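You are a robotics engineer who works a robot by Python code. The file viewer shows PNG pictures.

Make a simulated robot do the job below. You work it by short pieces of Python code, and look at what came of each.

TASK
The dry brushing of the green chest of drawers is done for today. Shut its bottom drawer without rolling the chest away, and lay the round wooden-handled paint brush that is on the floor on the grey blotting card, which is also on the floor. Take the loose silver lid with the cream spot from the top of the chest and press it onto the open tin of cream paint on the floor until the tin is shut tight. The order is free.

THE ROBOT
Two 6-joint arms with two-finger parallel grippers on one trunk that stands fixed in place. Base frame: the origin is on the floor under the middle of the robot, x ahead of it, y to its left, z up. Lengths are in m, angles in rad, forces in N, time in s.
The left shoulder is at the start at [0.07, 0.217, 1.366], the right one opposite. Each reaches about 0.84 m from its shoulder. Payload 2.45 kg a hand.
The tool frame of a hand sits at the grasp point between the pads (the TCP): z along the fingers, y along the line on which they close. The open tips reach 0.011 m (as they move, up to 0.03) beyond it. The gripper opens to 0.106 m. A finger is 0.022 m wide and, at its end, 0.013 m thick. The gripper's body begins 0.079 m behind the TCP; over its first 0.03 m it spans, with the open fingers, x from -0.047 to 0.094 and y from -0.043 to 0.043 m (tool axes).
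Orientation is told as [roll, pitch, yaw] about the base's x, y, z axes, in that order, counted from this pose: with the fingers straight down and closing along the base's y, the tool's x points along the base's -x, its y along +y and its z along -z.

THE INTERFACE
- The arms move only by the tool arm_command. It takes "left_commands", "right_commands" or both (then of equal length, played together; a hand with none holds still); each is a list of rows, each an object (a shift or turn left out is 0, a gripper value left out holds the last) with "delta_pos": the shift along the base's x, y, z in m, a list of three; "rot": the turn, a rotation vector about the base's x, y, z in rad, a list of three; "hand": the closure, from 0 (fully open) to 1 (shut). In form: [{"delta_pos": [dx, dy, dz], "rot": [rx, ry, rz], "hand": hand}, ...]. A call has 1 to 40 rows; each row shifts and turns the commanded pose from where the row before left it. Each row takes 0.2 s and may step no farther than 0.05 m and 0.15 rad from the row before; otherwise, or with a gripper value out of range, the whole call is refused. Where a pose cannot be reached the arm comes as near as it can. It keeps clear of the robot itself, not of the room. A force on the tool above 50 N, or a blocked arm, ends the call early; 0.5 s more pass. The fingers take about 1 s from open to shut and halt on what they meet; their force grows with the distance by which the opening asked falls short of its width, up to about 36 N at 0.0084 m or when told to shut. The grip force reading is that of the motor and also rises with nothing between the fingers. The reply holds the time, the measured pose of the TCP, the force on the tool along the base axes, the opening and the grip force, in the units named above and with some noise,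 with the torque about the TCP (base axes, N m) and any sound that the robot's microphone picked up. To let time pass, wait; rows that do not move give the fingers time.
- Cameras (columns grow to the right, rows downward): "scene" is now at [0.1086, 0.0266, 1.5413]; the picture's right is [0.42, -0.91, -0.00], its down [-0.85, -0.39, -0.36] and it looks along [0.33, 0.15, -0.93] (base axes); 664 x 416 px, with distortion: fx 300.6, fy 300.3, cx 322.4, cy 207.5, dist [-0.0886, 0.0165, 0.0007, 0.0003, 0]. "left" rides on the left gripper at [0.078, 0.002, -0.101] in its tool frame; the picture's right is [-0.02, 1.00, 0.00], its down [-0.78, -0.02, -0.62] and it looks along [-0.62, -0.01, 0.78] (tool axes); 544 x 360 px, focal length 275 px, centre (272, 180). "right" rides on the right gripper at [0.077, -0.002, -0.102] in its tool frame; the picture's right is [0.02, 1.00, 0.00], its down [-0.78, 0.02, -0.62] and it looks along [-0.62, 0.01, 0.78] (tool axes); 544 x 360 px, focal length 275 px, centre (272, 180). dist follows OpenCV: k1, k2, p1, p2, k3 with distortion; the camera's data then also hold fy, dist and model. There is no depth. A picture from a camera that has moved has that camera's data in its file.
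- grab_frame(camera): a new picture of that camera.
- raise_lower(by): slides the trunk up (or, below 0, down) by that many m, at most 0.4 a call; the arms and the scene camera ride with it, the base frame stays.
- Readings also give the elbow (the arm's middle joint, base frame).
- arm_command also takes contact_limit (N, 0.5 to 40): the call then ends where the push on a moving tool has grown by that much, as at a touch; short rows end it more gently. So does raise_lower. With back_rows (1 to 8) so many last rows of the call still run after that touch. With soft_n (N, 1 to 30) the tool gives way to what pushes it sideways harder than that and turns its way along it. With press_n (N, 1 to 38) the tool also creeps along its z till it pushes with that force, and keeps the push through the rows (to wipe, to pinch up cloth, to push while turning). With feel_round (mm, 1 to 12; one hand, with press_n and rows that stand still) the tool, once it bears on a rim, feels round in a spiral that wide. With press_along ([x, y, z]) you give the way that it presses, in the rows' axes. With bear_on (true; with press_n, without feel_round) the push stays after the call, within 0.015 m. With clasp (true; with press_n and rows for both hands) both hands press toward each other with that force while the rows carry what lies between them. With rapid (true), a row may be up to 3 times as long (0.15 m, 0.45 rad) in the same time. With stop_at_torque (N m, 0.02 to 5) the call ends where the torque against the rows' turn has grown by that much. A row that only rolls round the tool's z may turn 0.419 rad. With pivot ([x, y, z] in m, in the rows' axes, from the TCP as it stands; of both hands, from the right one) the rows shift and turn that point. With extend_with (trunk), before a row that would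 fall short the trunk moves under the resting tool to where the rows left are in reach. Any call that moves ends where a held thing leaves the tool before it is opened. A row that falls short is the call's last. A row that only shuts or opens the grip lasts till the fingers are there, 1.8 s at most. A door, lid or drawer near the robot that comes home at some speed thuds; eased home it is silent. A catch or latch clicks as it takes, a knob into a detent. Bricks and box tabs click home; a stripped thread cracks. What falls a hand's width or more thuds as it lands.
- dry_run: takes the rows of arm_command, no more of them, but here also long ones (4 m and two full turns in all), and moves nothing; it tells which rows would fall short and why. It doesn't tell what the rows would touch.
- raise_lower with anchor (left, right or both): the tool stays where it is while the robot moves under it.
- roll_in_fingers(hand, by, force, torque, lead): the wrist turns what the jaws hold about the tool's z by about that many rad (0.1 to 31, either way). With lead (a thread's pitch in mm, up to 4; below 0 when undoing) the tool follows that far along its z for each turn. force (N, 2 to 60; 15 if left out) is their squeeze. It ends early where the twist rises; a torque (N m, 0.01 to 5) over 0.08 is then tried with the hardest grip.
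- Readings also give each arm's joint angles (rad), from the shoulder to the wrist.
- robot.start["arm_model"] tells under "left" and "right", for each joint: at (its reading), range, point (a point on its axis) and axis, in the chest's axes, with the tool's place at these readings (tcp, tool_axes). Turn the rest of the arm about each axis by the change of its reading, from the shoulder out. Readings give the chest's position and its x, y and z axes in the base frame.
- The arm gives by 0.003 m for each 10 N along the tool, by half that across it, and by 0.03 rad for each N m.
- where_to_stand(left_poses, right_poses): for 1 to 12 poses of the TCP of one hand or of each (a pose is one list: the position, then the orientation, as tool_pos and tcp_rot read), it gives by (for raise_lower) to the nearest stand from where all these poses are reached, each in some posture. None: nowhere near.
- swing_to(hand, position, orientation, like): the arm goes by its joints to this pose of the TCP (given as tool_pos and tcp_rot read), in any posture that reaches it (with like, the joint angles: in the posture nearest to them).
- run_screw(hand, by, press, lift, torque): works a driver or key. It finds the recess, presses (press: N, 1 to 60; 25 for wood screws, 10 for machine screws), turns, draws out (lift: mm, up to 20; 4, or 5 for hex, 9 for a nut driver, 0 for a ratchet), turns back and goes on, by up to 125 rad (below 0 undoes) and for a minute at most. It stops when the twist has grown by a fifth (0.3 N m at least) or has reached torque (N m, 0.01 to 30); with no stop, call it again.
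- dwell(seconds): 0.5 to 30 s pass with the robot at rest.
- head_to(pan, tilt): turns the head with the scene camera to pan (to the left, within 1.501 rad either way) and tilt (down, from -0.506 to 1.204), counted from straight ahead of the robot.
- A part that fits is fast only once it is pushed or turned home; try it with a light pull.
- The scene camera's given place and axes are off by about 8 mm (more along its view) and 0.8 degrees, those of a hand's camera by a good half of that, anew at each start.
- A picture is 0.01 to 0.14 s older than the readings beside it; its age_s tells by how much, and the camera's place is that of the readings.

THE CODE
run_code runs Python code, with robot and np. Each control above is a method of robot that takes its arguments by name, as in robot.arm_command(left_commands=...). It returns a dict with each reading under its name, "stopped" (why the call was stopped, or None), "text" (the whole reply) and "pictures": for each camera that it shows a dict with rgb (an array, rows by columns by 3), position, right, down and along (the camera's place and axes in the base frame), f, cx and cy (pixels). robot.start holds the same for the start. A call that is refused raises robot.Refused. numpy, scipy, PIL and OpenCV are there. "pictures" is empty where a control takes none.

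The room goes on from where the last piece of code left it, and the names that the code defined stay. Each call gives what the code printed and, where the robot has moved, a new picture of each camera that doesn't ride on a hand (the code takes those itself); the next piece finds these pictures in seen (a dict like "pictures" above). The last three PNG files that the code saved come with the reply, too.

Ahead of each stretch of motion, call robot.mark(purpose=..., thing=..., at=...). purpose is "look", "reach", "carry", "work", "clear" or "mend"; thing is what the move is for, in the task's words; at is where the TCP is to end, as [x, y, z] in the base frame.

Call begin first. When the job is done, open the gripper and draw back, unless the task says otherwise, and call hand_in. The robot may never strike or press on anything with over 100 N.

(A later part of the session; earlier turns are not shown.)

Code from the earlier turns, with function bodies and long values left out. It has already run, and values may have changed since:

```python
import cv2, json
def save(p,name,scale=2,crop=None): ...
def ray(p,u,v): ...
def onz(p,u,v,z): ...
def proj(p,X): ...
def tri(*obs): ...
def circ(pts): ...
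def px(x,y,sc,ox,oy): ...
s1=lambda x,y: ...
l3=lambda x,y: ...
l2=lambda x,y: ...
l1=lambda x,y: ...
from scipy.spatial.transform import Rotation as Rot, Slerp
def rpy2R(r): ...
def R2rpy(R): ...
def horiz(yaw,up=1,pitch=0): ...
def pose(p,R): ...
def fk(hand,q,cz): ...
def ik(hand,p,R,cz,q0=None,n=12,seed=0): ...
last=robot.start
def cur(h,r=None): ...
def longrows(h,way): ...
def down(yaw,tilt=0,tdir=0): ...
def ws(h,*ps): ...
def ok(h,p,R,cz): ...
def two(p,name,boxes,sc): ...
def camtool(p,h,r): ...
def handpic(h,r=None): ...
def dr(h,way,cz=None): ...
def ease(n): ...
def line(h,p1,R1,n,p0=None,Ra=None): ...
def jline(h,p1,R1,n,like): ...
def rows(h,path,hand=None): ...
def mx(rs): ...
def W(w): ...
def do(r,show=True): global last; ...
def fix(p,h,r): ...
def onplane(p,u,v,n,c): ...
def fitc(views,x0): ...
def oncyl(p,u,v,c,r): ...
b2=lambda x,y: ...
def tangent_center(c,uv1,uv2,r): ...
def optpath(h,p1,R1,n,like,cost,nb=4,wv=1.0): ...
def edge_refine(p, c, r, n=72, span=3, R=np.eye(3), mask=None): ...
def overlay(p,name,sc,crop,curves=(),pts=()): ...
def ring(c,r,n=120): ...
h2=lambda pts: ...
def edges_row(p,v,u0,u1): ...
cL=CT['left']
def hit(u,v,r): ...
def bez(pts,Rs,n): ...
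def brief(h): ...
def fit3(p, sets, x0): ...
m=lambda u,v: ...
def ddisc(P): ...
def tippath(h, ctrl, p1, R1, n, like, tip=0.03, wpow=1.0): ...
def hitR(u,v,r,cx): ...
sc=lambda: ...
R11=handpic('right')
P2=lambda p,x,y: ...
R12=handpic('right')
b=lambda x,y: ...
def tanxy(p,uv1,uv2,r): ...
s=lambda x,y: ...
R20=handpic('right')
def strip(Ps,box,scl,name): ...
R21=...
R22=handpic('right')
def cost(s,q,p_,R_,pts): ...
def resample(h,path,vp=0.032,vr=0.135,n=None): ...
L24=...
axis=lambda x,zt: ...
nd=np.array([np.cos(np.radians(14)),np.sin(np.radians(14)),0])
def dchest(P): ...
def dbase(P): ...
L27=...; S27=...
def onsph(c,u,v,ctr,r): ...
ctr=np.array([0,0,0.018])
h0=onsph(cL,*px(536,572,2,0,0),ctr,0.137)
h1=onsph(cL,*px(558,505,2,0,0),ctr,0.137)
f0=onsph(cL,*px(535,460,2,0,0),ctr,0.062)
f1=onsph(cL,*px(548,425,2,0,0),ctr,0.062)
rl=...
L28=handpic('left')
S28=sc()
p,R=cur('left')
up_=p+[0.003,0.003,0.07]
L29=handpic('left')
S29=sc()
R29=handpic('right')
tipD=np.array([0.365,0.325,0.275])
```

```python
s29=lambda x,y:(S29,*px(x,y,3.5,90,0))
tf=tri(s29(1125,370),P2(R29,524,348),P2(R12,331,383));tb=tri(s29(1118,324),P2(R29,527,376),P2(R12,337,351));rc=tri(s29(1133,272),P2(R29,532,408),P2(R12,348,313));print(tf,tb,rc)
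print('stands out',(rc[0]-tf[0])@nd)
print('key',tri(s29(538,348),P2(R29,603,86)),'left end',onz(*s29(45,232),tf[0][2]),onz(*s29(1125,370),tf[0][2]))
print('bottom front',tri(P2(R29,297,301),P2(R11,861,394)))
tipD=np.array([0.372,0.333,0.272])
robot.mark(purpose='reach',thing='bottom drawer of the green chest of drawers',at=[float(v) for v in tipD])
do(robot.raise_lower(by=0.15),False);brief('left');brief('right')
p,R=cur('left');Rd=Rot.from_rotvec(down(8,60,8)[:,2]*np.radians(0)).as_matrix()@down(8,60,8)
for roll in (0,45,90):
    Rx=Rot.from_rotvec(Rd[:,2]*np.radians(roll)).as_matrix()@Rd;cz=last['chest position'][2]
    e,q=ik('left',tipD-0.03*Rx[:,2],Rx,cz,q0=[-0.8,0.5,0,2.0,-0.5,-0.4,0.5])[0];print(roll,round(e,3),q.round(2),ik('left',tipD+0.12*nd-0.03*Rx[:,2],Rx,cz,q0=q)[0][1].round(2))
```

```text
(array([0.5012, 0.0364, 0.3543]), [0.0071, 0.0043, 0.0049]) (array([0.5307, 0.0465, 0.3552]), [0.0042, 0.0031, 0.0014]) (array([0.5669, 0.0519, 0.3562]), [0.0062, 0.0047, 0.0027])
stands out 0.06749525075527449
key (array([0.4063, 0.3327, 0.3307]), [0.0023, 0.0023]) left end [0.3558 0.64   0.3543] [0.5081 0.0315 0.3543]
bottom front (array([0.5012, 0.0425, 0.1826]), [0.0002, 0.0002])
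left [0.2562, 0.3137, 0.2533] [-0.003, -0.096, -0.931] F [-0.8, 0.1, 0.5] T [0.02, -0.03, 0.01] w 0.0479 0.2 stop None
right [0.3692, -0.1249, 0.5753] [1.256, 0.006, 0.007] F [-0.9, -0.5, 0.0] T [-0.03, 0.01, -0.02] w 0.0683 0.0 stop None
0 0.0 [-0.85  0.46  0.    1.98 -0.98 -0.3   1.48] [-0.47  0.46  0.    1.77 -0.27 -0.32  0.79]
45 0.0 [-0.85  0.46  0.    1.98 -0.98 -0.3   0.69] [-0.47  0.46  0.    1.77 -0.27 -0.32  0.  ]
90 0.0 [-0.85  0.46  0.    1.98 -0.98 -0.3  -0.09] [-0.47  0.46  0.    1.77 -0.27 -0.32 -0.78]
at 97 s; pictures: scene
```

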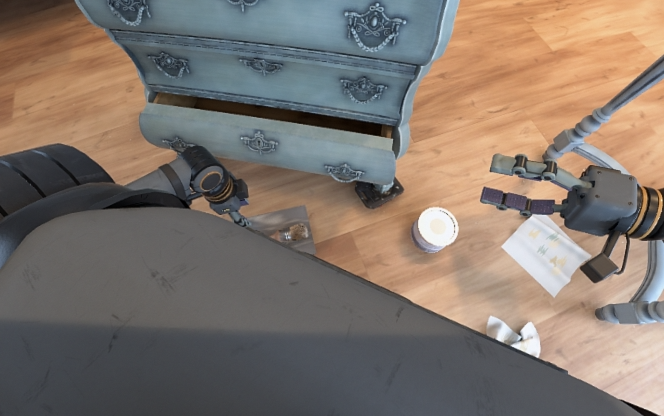

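```python
Rd=Rot.from_rotvec(down(10,58,10)[:,2]*np.radians(90)).as_matrix()@down(10,58,10);tipD=np.array([0.368,0.333,0.275])
t0=p+0.03*R[:,2]
pl,qs=tippath('left',[(t0+tipD)/2],tipD-0.03*Rd[:,2],Rd,40,[-0.85,0.46,0,1.98,-0.9,-0.3,-0.1]);pl=resample('left',pl)
pl2=resample('left',line('left',tipD-0.03*Rd[:,2],Rd,40))
for cand in (pl2,pl):
    rl=rows('left',cand,0.985);t=robot.dry_run(left_commands=rl+[{'delta_pos':[float(v) for v in nd*0.04]}]*3)['text'];print(len(rl),mx(rl),t)
    if t.startswith('every'):
        do(robot.arm_command(left_commands=rl),False);brief('left')
        S30=sc();R30=handpic('right');L30=handpic('left')
        do(robot.arm_command(left_commands=[{'delta_pos':[float(v) for v in nd*0.004]}]*10,contact_limit=2.5),False);brief('left')
        S31=sc();R31=handpic('right');L31=handpic('left');save(L31,'a.png',1.5);save(R31,'b.png',1.5)
        break
```

```text
left ik 0.0 [-0.86  0.46  0.    2.03 -0.82 -0.36 -0.24]
11 (np.float64(0.010875768929769918), np.float64(0.12402934574826054)) every row is in reach
left [0.3406, 0.3274, 0.2908] [1.013, 0.001, -1.398] F [0.1, -0.1, -0.3] T [-0.01, -0.02, -0.01] w 0.0 26.1 stop None
left [0.3666, 0.3339, 0.2918] [1.012, 0.0, -1.397] F [-0.2, -0.3, -0.7] T [-0.01, -0.01, -0.01] w 0.0 25.9 stop stopped in row 8 (left hand): the force on the tool changed by as much as was asked; the commanded pose now lies on the row's line, as far along as the tool got
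at 101 s; pictures: scene, a.png, b.png
```

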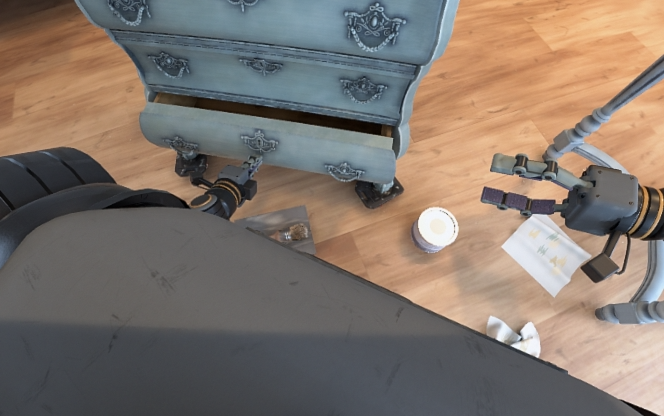

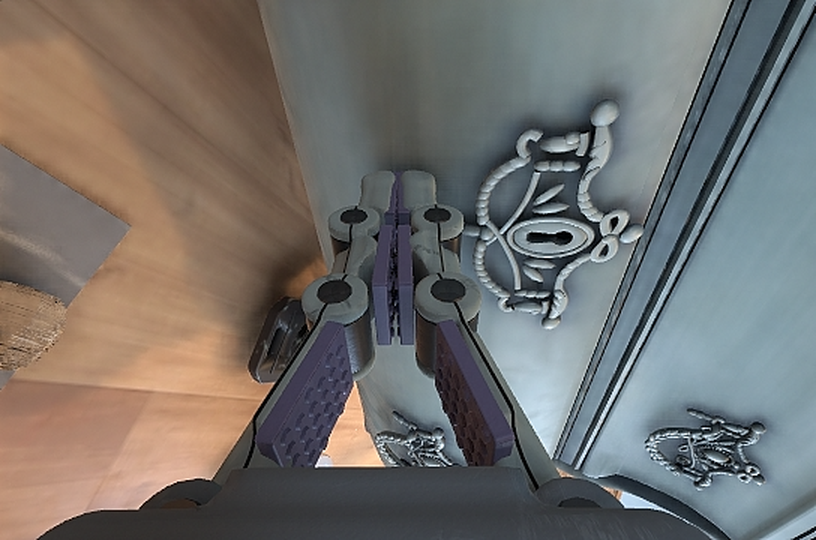

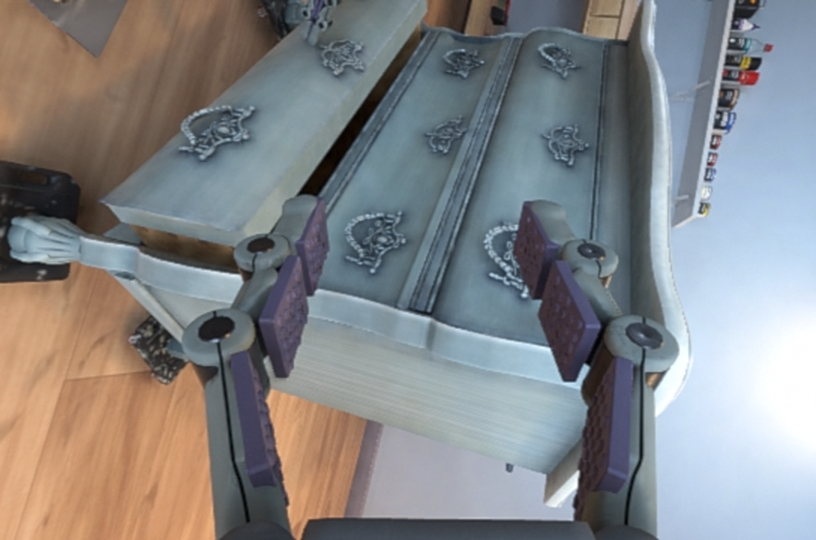

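```python
touch=cur('left')[0].copy()
def track(A,B,X):
    g=lambda P:cv2.cvtColor(np.asarray(P['rgb']).astype(np.uint8),cv2.COLOR_RGB2GRAY)
    u=proj(A,X).astype(np.float32);v,st,_=cv2.calcOpticalFlowPyrLK(g(A),g(B),u.reshape(-1,1,2),None,winSize=(21,21),maxLevel=2);v=v.reshape(-1,2)
    d=(proj(A,np.array(X)+0.01*nd)-u)/10;return ((v-u)*d).sum(1)/(d*d).sum(1)
midh=tri(s29(995,68),P2(R29,680,360))[0];print(midh)
FE=np.array([[0.4513,0.1275,0.27],midh,[0.555,0.02,0.07],[0.417,0.237,0.0]])
robot.mark(purpose='work',thing='bottom drawer of the green chest of drawers',at=[float(v) for v in touch+0.07*nd])
do(robot.arm_command(left_commands=[{'delta_pos':[float(v) for v in nd*0.0025]}]*6,contact_limit=25),False);brief('left')
S32=sc();R32=handpic('right');print((cur('left')[0]-touch)@nd,'mm moved: drawer, chest, foot, card',track(R30,R32,FE),track(S30,S32,FE))
```

```text
[0.5625 0.1427 0.4526]
left [0.3799, 0.3376, 0.2911] [1.01, -0.001, -1.399] F [-5.2, -3.3, -0.2] T [-0.01, 0.07, 0.01] w 0.0 26.2 stop None
0.013800044173189566 mm moved: drawer, chest, foot, card [12.7179 -0.242  -0.7503 -4.2981] [13.0433  0.011   2.9264  2.1014]
at 103 s; pictures: scene
```

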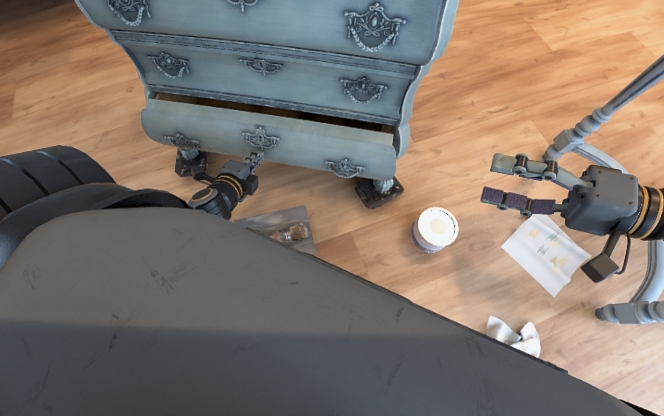

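```python
st=[0.0045]*9+[0.003,0.003,0.002,0.002,0.0015,0.0015,0.0015,0.0015,0.0015]
do(robot.arm_command(left_commands=[{'delta_pos':[float(v) for v in nd*d]} for d in st],contact_limit=5),False);brief('left');print(last['text'].split('head pan')[1])
S33=sc();R33=handpic('right');L33=handpic('left');print((cur('left')[0]-touch)@nd,'mm moved: chest, foot, card',track(R30,R33,FE[1:]),track(S30,S33,FE[1:]))
save(R33,'a.png',4,(0,0,300,260));save(L33,'b.png')
```

```text
left [0.4255, 0.3492, 0.2916] [1.013, -0.001, -1.399] F [0.3, -0.2, -0.5] T [0.0, -0.01, 0.04] w 0.0 26.7 stop stopped in row 13 (left hand): the force on the tool changed by as much as was asked; the commanded pose now lies on the row's line, as far along as the tool got
, tilt: [0.429, 1.201]
stopped in row 13 (left hand): the force on the tool changed by as much as was asked; the commanded pose now lies on the row's line, as far along as the tool got
0.060851823280331126 mm moved: chest, foot, card [ -0.4351  -0.353  -38.4595] [-270.1127    2.5939  -13.8829]
at 106 s; pictures: scene, a.png, b.png
```

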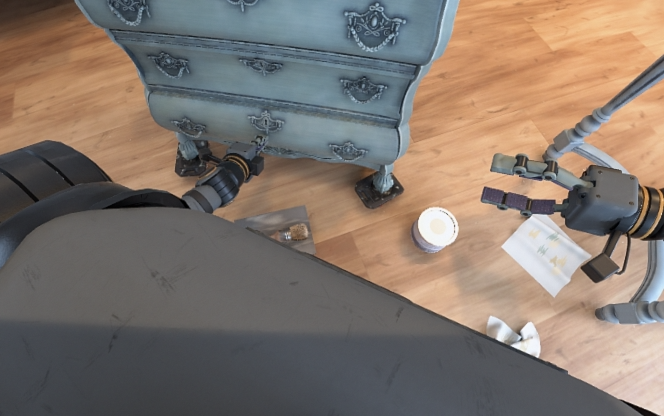

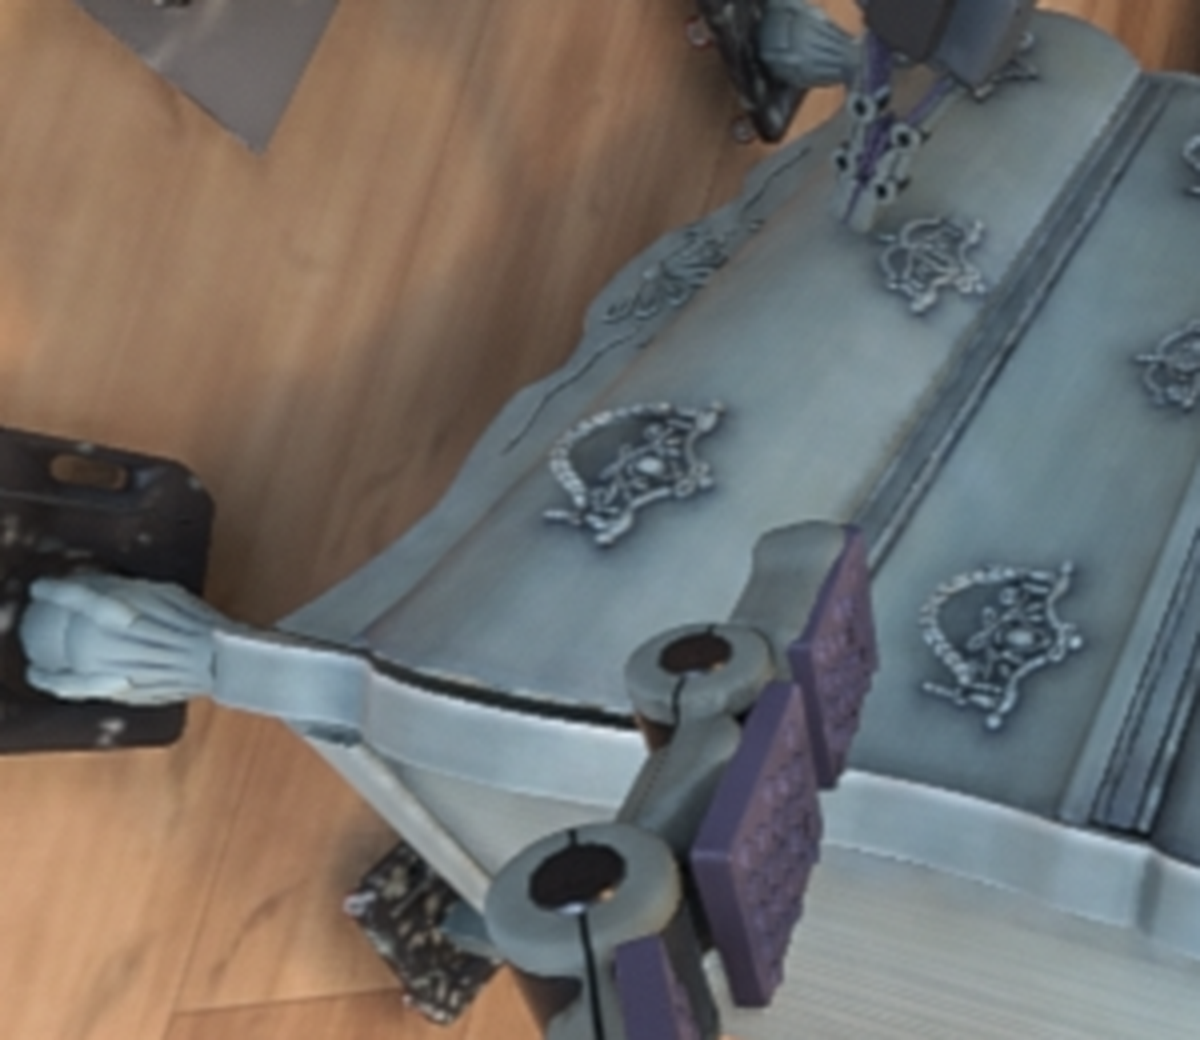

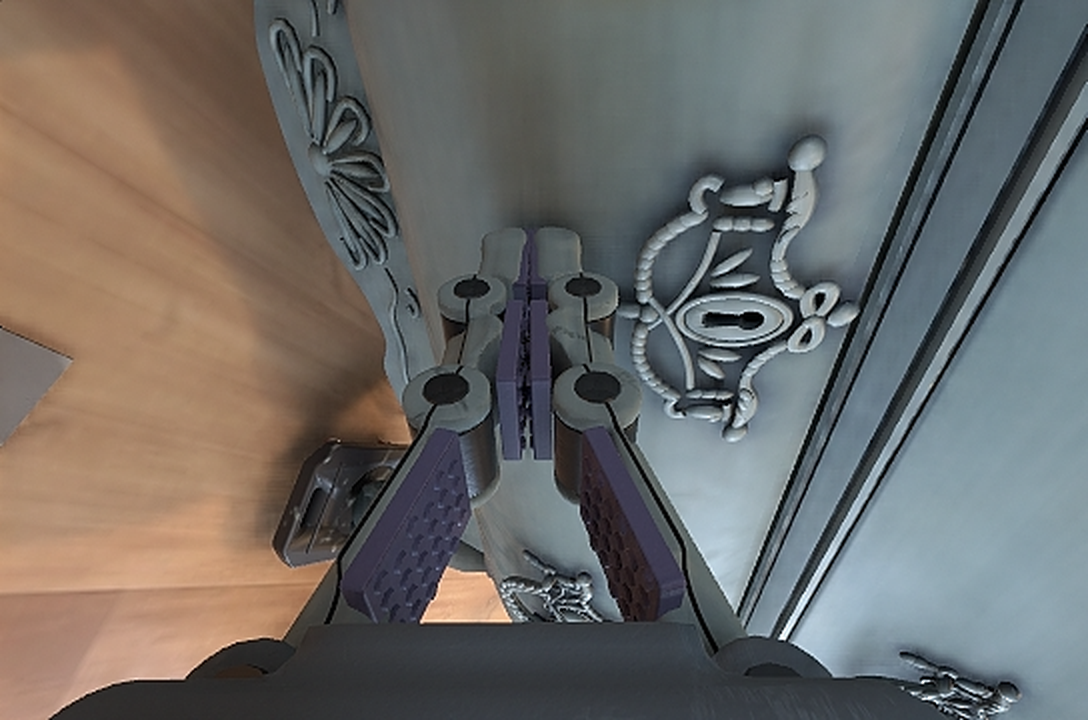

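```python
print((onz(*s29(1133,272),0.3555)-onz(*s29(1125,370),0.3543))@nd,(onz(*s29(100,146),0.3555)-onz(*s29(45,232),0.3543))@nd)
save(S33,'a.png',10,(320,70,430,190));save(S33,'b.png',10,(115,40,225,150));save(L33,'c.png',6,(340,130,500,315))
```

```text
0.06849490743325409 0.07124116536190604
at 106 s; pictures: a.png, b.png, c.png
```

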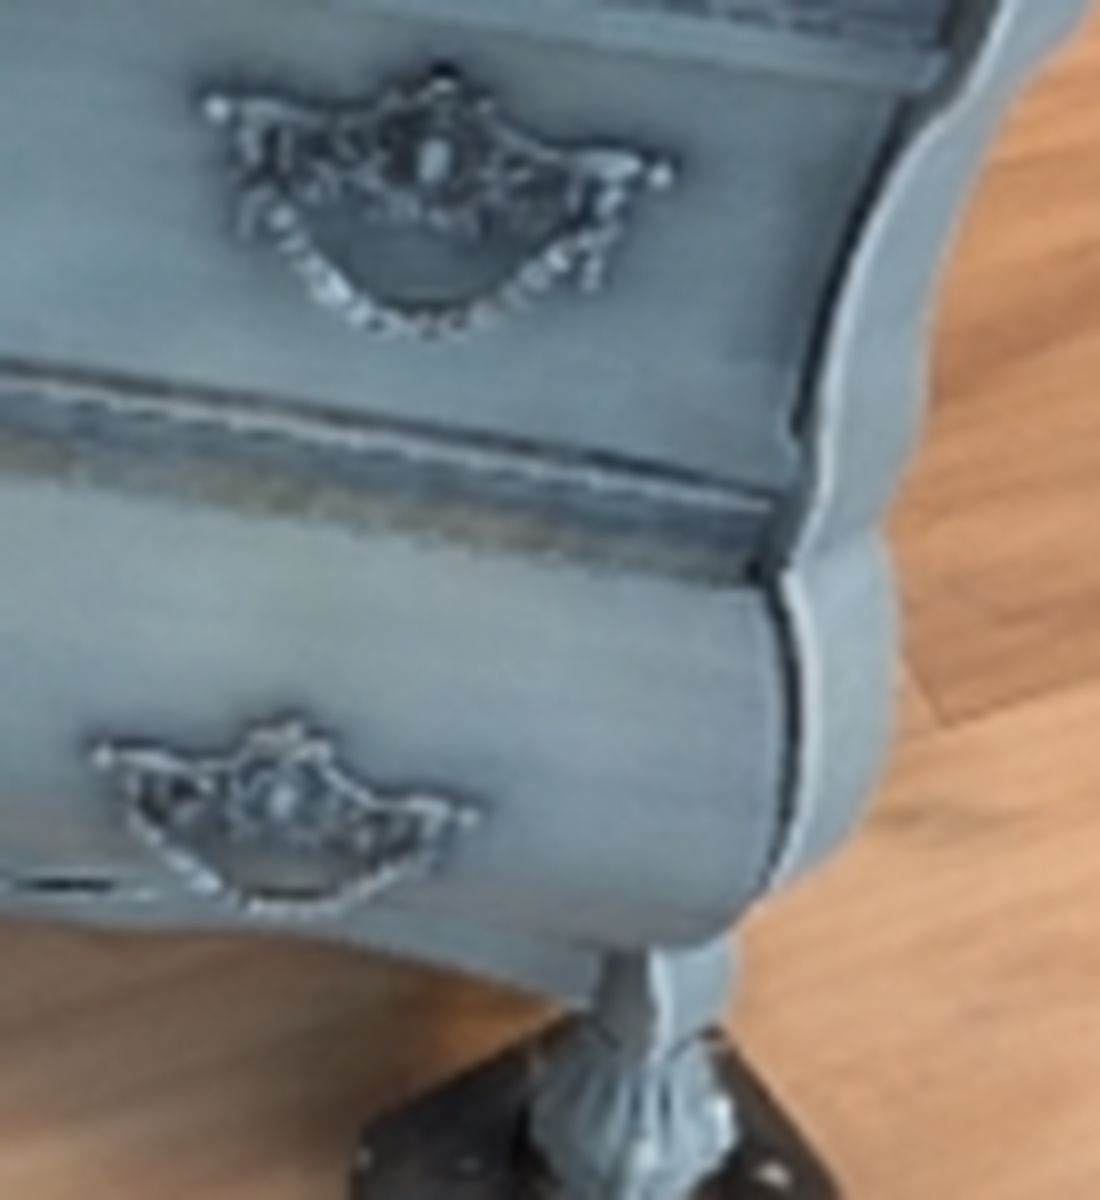

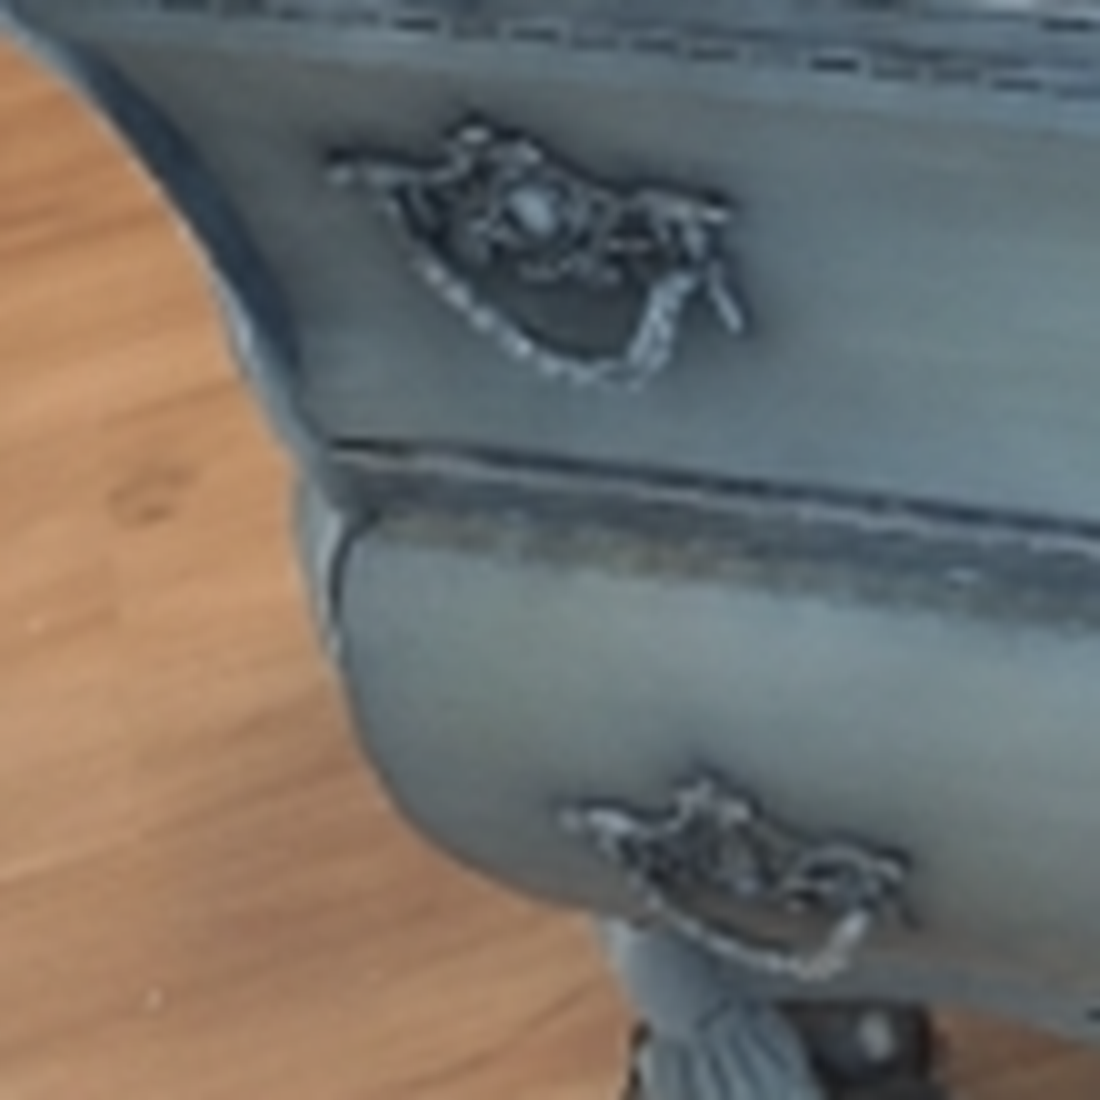

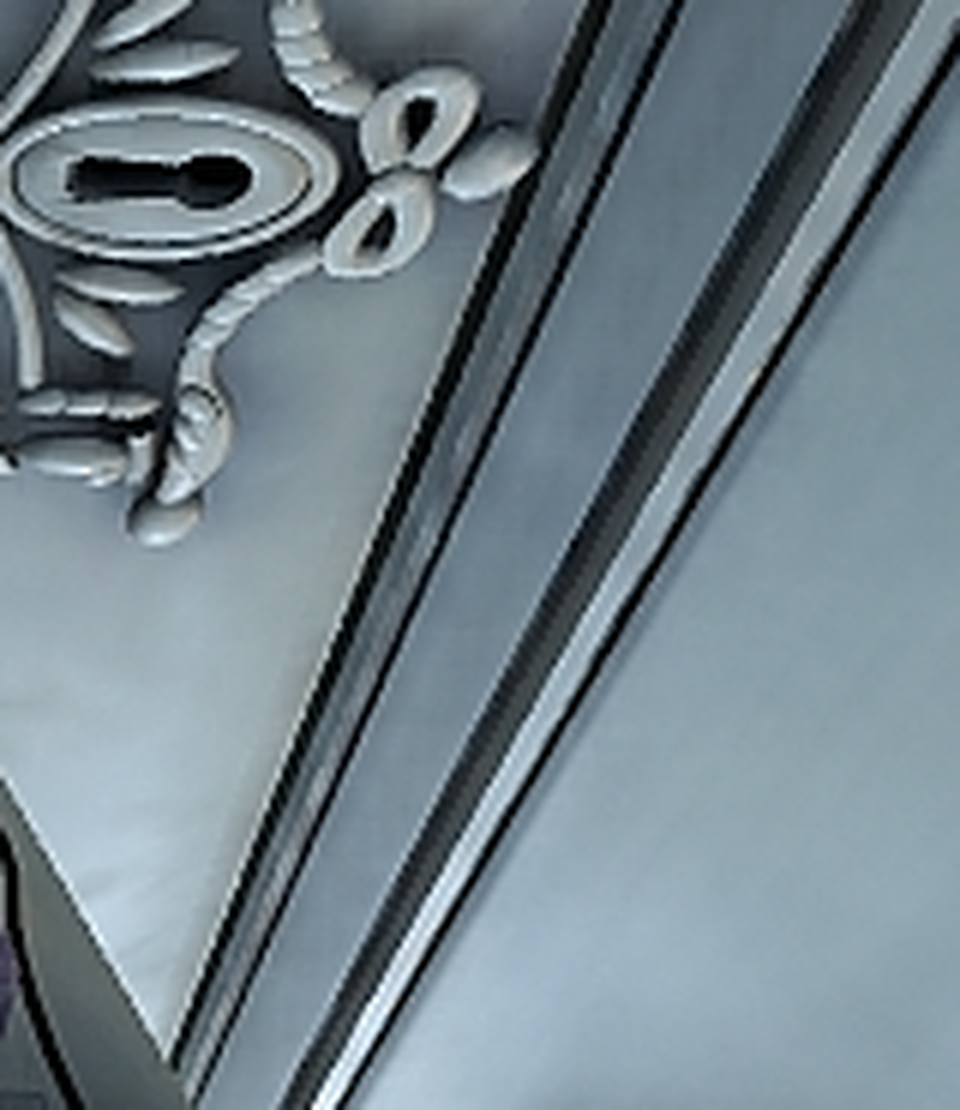

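```python
do(robot.arm_command(left_commands=[{'delta_pos':[float(v) for v in nd*0.001]}]*5+[{},{}],contact_limit=20),False);brief('left');print(last['text'].split('head pan')[1],last.get('left_mean force'))
S34=sc();R34=handpic('right');L34=handpic('left')
FE2=np.array([FE[0]+0.06*nd,midh,[0.555,0.02,0.07],[0.417,0.237,0.0]])
print((cur('left')[0]-touch)@nd,'mm moved: drawer, chest, foot, card',track(R33,R34,FE2),track(S33,S34,FE2))
strip([S33,S34],(340,90,420,190),9,'a.png')
```

```text
left [0.4276, 0.3475, 0.2918] [1.013, -0.001, -1.397] F [-5.9, -1.8, 2.1] T [0.03, -0.02, 0.02] w 0.0 26.1 stop None
, tilt: [0.429, 1.201] [-5.92, -2.09, 1.82]
0.06247817708299126 mm moved: drawer, chest, foot, card [ 1.0096  0.4015 -0.1745  0.4019] [ 1.2113  0.0469 -0.1073  0.2112]
at 108 s; pictures: scene, a.png
```

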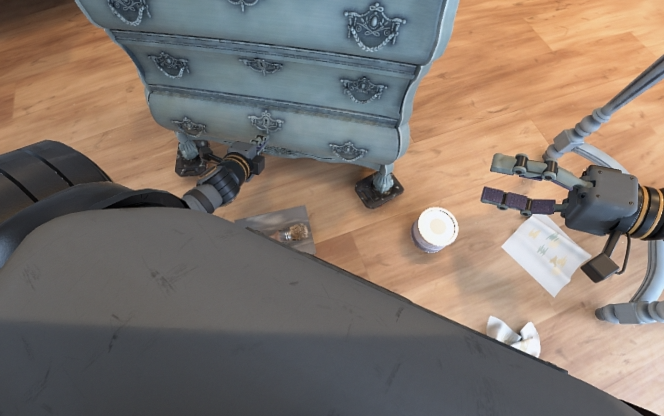

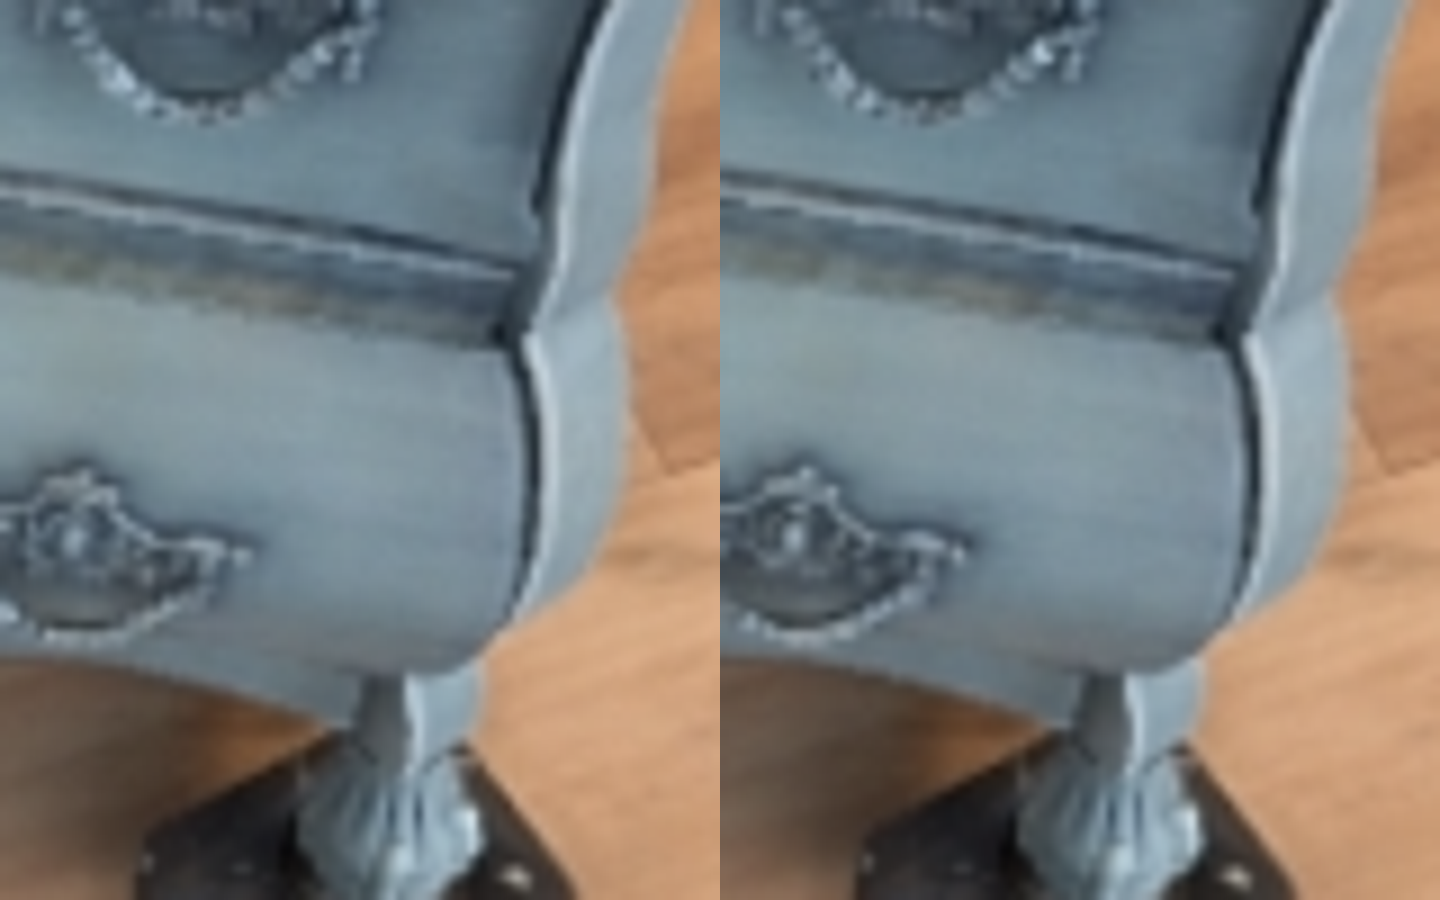

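```python
do(robot.arm_command(left_commands=[{'delta_pos':[float(v) for v in nd*0.0012]}]*7+[{},{}],contact_limit=12),False);brief('left');print(last['text'].split('head pan')[1],last.get('left_mean force'))
S35=sc();R35=handpic('right');L35=handpic('left')
print((cur('left')[0]-touch)@nd,'mm moved: drawer, chest, foot, card',track(R33,R35,FE2),track(S33,S35,FE2))
strip([S33,S35],(340,90,420,190),9,'a.png')
```

```text
left [0.4339, 0.3496, 0.2909] [1.013, -0.001, -1.397] F [-8.5, -3.0, 2.1] T [-0.01, -0.01, 0.03] w 0.0 26.5 stop None
, tilt: [0.429, 1.201] [-8.64, -4.04, 2.3]
0.06909907613928938 mm moved: drawer, chest, foot, card [ 8.804   0.715  -0.608  -1.7102] [ 8.7712  0.1132 -0.1832  0.0447]
at 110 s; pictures: scene, a.png
```

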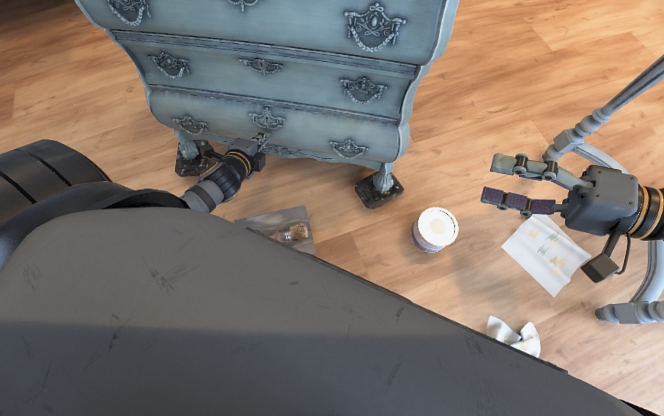

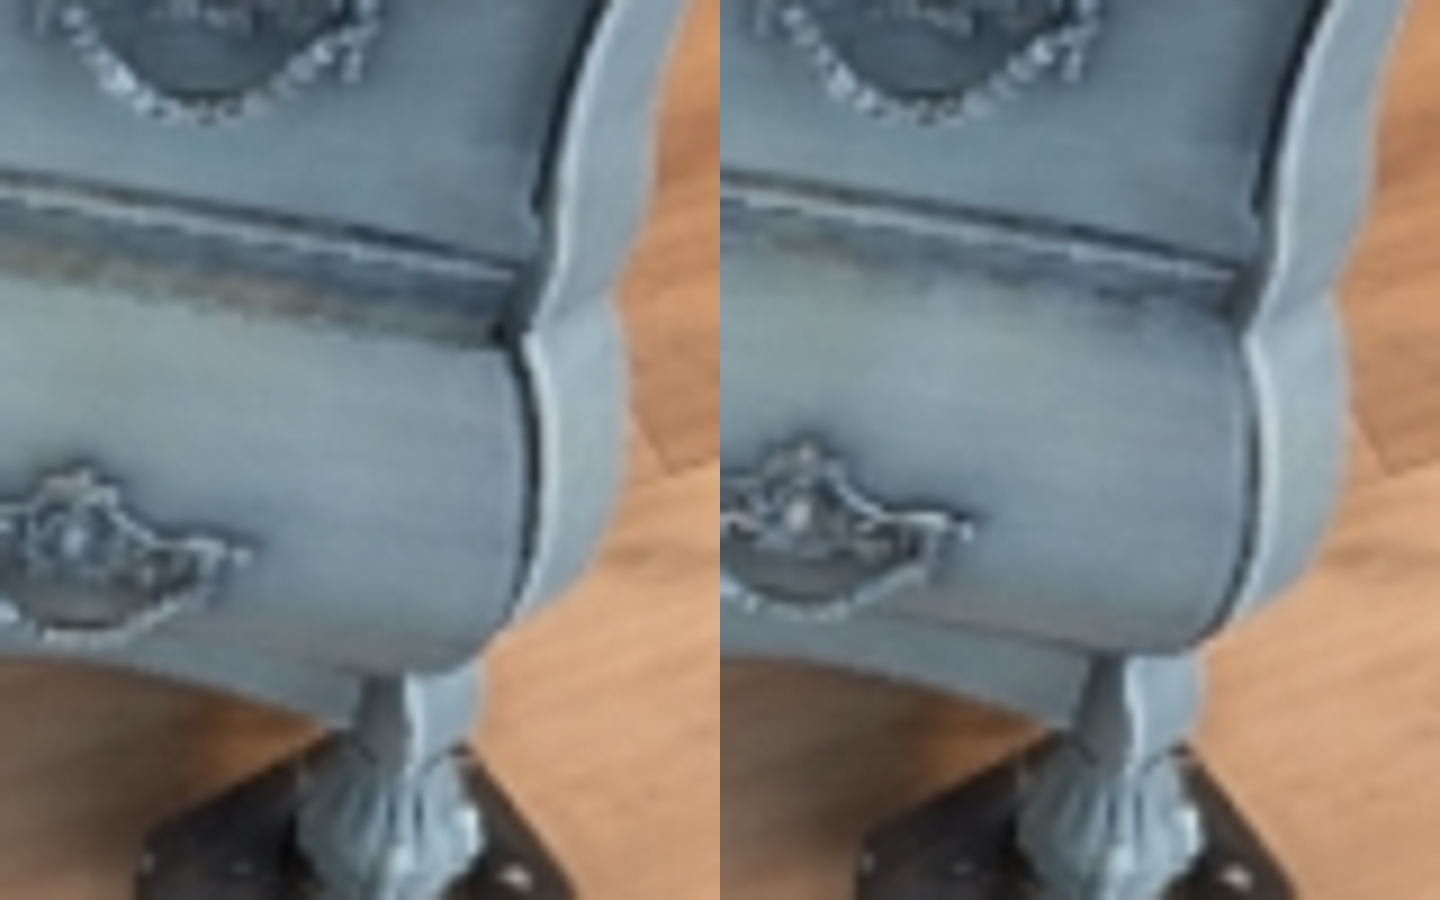

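```python
do(robot.arm_command(left_commands=[{'delta_pos':[float(v) for v in nd*0.0007]}]*3+[{},{}],contact_limit=10),False);brief('left');print(last['text'].split('head pan')[1],last.get('left_mean force'))
S36=sc();R36=handpic('right')
print((cur('left')[0]-touch)@nd,'mm moved: drawer, chest, foot, card',track(R35,R36,FE2),track(S35,S36,FE2))
```

```text
left [0.4341, 0.3497, 0.291] [1.01, 0.0, -1.397] F [-13.5, -6.8, 2.8] T [-0.04, 0.03, 0.06] w 0.0 26.2 stop None
, tilt: [0.429, 1.201] [-13.47, -7.41, 1.82]
0.06931732747410453 mm moved: drawer, chest, foot, card [ 0.1554 -0.3277 -1.0086 -4.4367] [0.0112 0.0851 0.0803 0.0986]
at 111 s; pictures: scene
```

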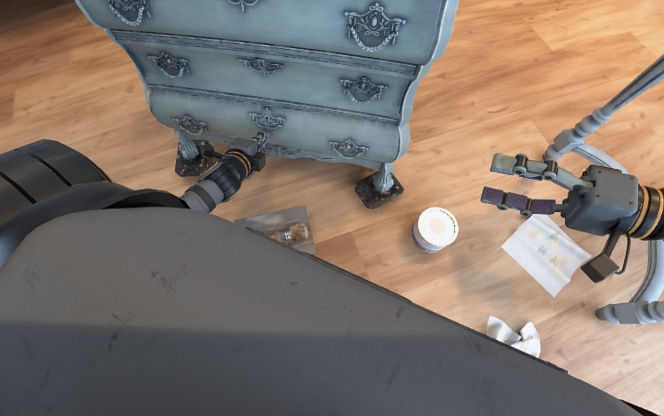

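```python
p,R=cur('left');bk=p-0.10*nd+[0,0,0.01]
robot.mark(purpose='clear',thing='bottom drawer of the green chest of drawers',at=[float(v) for v in bk])
rl=rows('left',line('left',bk,R,8),[None]*3+[0.0]*5);t=robot.dry_run(left_commands=rl)['text'];print(t)
if t.startswith('every'): do(robot.arm_command(left_commands=rl))
S37=sc();L37=handpic('left');R37=handpic('right')
print('mm moved: drawer, chest, foot',track(S36,S37,FE2[:3]))
save(L37,'a.png',1.5);strip([R22],(0,260,150,360),8,'b.png');strip([L24],(432,125,530,218),10,'c.png')
```

```text
every row is in reach
time_s: 113.0
left_tool_pos: [0.3426, 0.328, 0.3012]
left_tcp_rot: [1.008, 0.0, -1.395]
left_wrist_force: [0.2, 0.1, 0.3]
left_torque: [-0.02, -0.01, -0.03]
left_grip_width: 0.1059
left_grip_force: 0.1
left_joint angles: [-0.887, 0.496, 0.0, 2.075, -0.787, -0.403, -0.243]
left_elbow: [-0.1092, 0.3561, 0.5777]
right_tool_pos: [0.3688, -0.1268, 0.5749]
right_tcp_rot: [1.258, 0.005, 0.007]
right_wrist_force: [-0.3, 0.3, -0.7]
right_torque: [-0.01, 0.03, 0.04]
right_grip_width: 0.0683
right_grip_force: 0.1
right_joint angles: [-0.127, 0.958, 0.0, 2.164, 2.112, -1.199, 0.382]
right_elbow: [0.0777, -0.4611, 0.5952]
left joints allow a turn about the tool's z of: [2.793, -3.142]
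trunk travel left (down, up): [-0.236, 0.704]
chest position: [0.001, -0.0007, 0.7638]
chest axes: [[1.0, 0.0, -0.001], [0.0, 1.0, 0.0001], [0.001, -0.0001, 1.0]]
head pan, tilt: [0.429, 1.201]
mm moved: drawer, chest, foot [-0.0013  0.0857  0.0648]
at 113 s; pictures: scene, a.png, b.png, c.png
```

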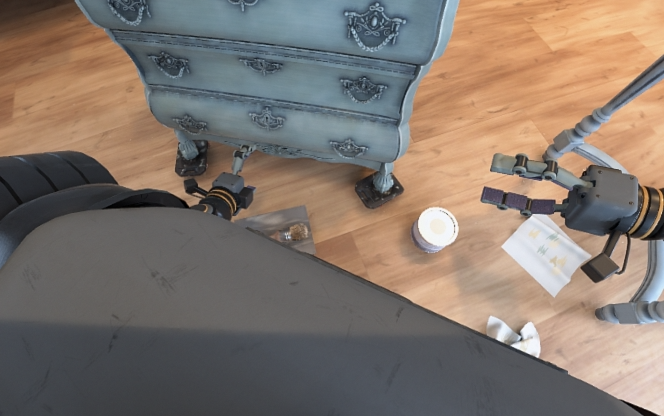

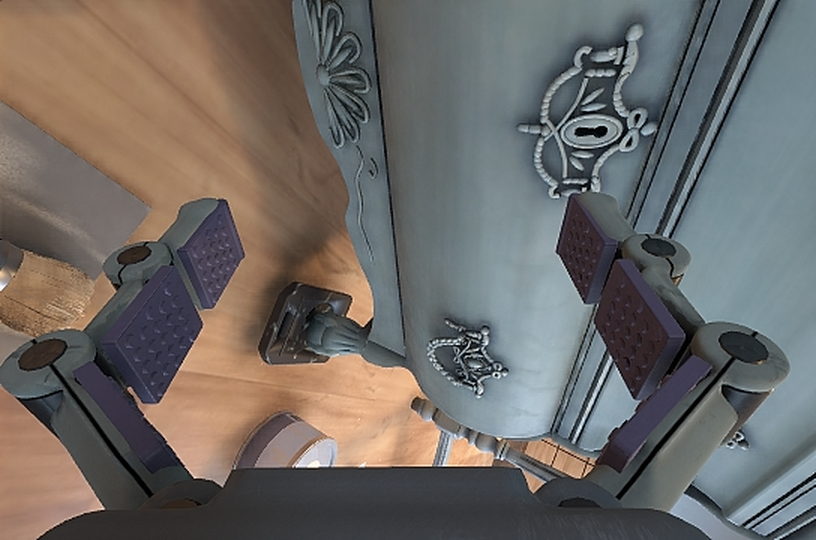

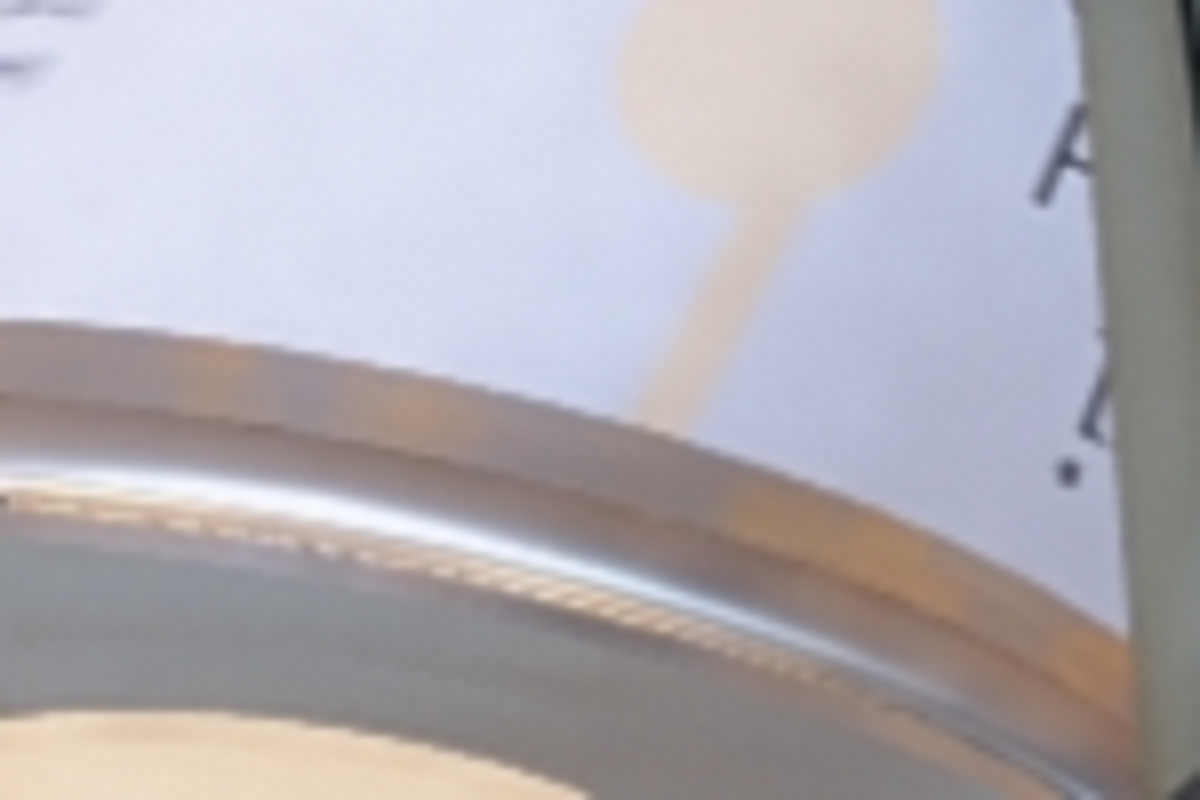

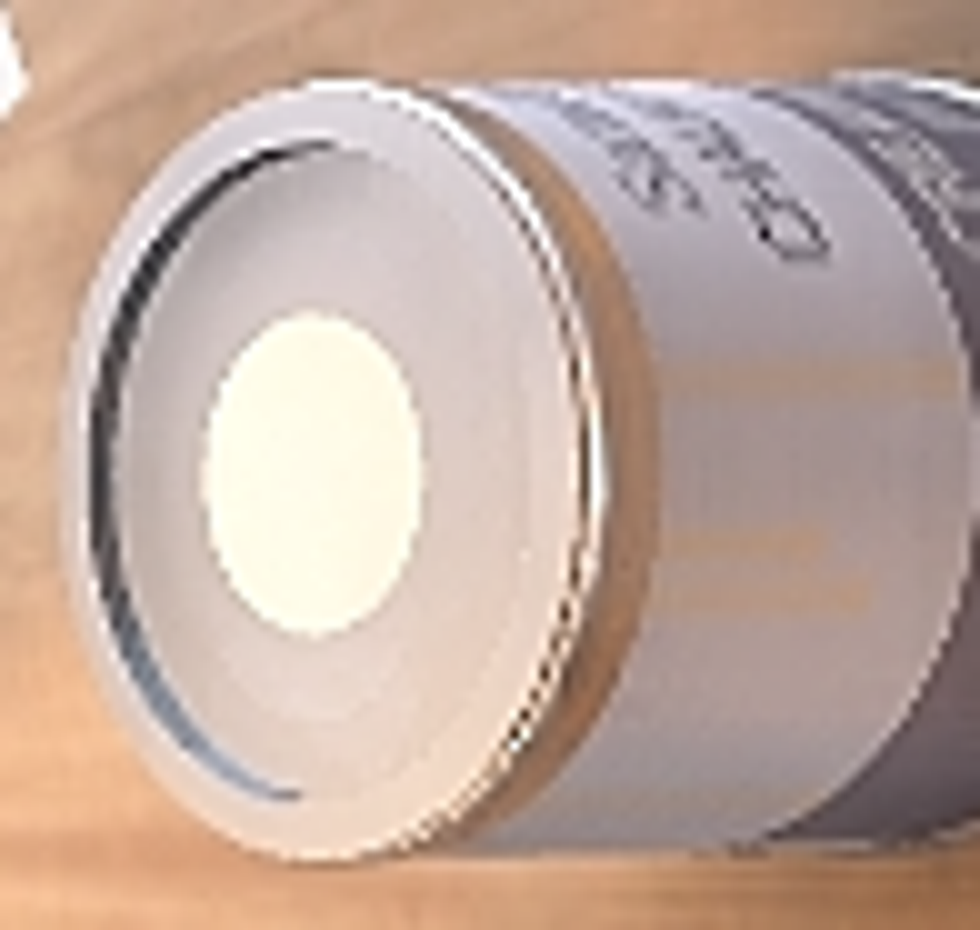

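```python
po=edge_refine(R20,np.array([0.4955,-0.1717,0.0865]),0.06,span=5,mask=lambda u,v:(225<u<350 and v>150) or v<45)
print('lid pressed',fit3(R20,[(po,0.06)],[0.4955,-0.171,0.087,0,0]))
po=edge_refine(R21,np.array([0.4955,-0.1717,0.0865]),0.06,span=4,mask=lambda u,v:u>112)
print('lid after',fit3(R21,[(po,0.06)],[0.4955,-0.171,0.087,0,0]))
A_=np.array([0.4175,0.237]);e1=np.array([-0.618,0.786]);e2=np.array([-0.786,-0.618])
hd=tri((L29,*px(390,322,1.5,0,0)),s29(740,756))[0];nk=onz(L29,*px(382,195,1.5,0,0),0.019);d=(nk-hd)[:2];d/=np.linalg.norm(d)
for nm,X in (('head',hd[:2]),('neck',nk[:2]),('handle tip',nk[:2]+0.102*d)): print(nm,X,'along',((X-A_)@e1).round(3),'of 0.238, across',((X-A_)@e2).round(3),'of 0.168')
strip([S30,S37],(235,195,330,265),7,'a.png')
```

```text
lid pressed (array([ 0.4965, -0.1718,  0.0859, -0.0072, -0.0012]), np.float64(0.00011))
lid after (array([ 0.5035, -0.1581,  0.076 ,  0.0224, -0.0432]), np.float64(0.00057))
head [0.3303 0.1925] along 0.019 of 0.238, across 0.096 of 0.168
neck [0.2685 0.2763] along 0.123 of 0.238, across 0.093 of 0.168
handle tip [0.208  0.3584] along 0.225 of 0.238, across 0.09 of 0.168
at 113 s; pictures: a.png
```

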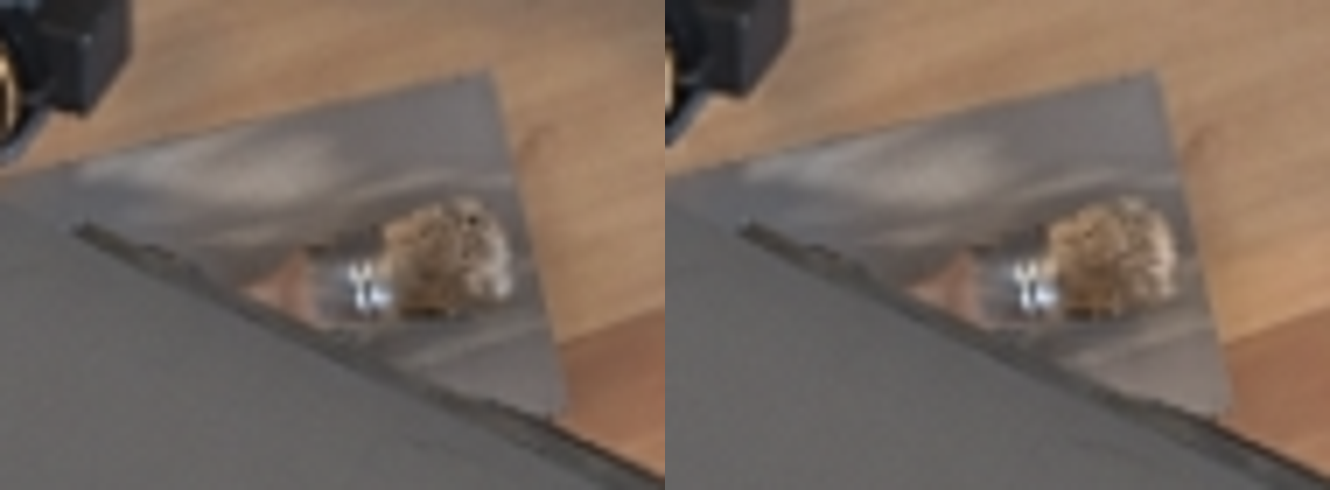

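Request:
hand_in()

```text
Handed in.
```

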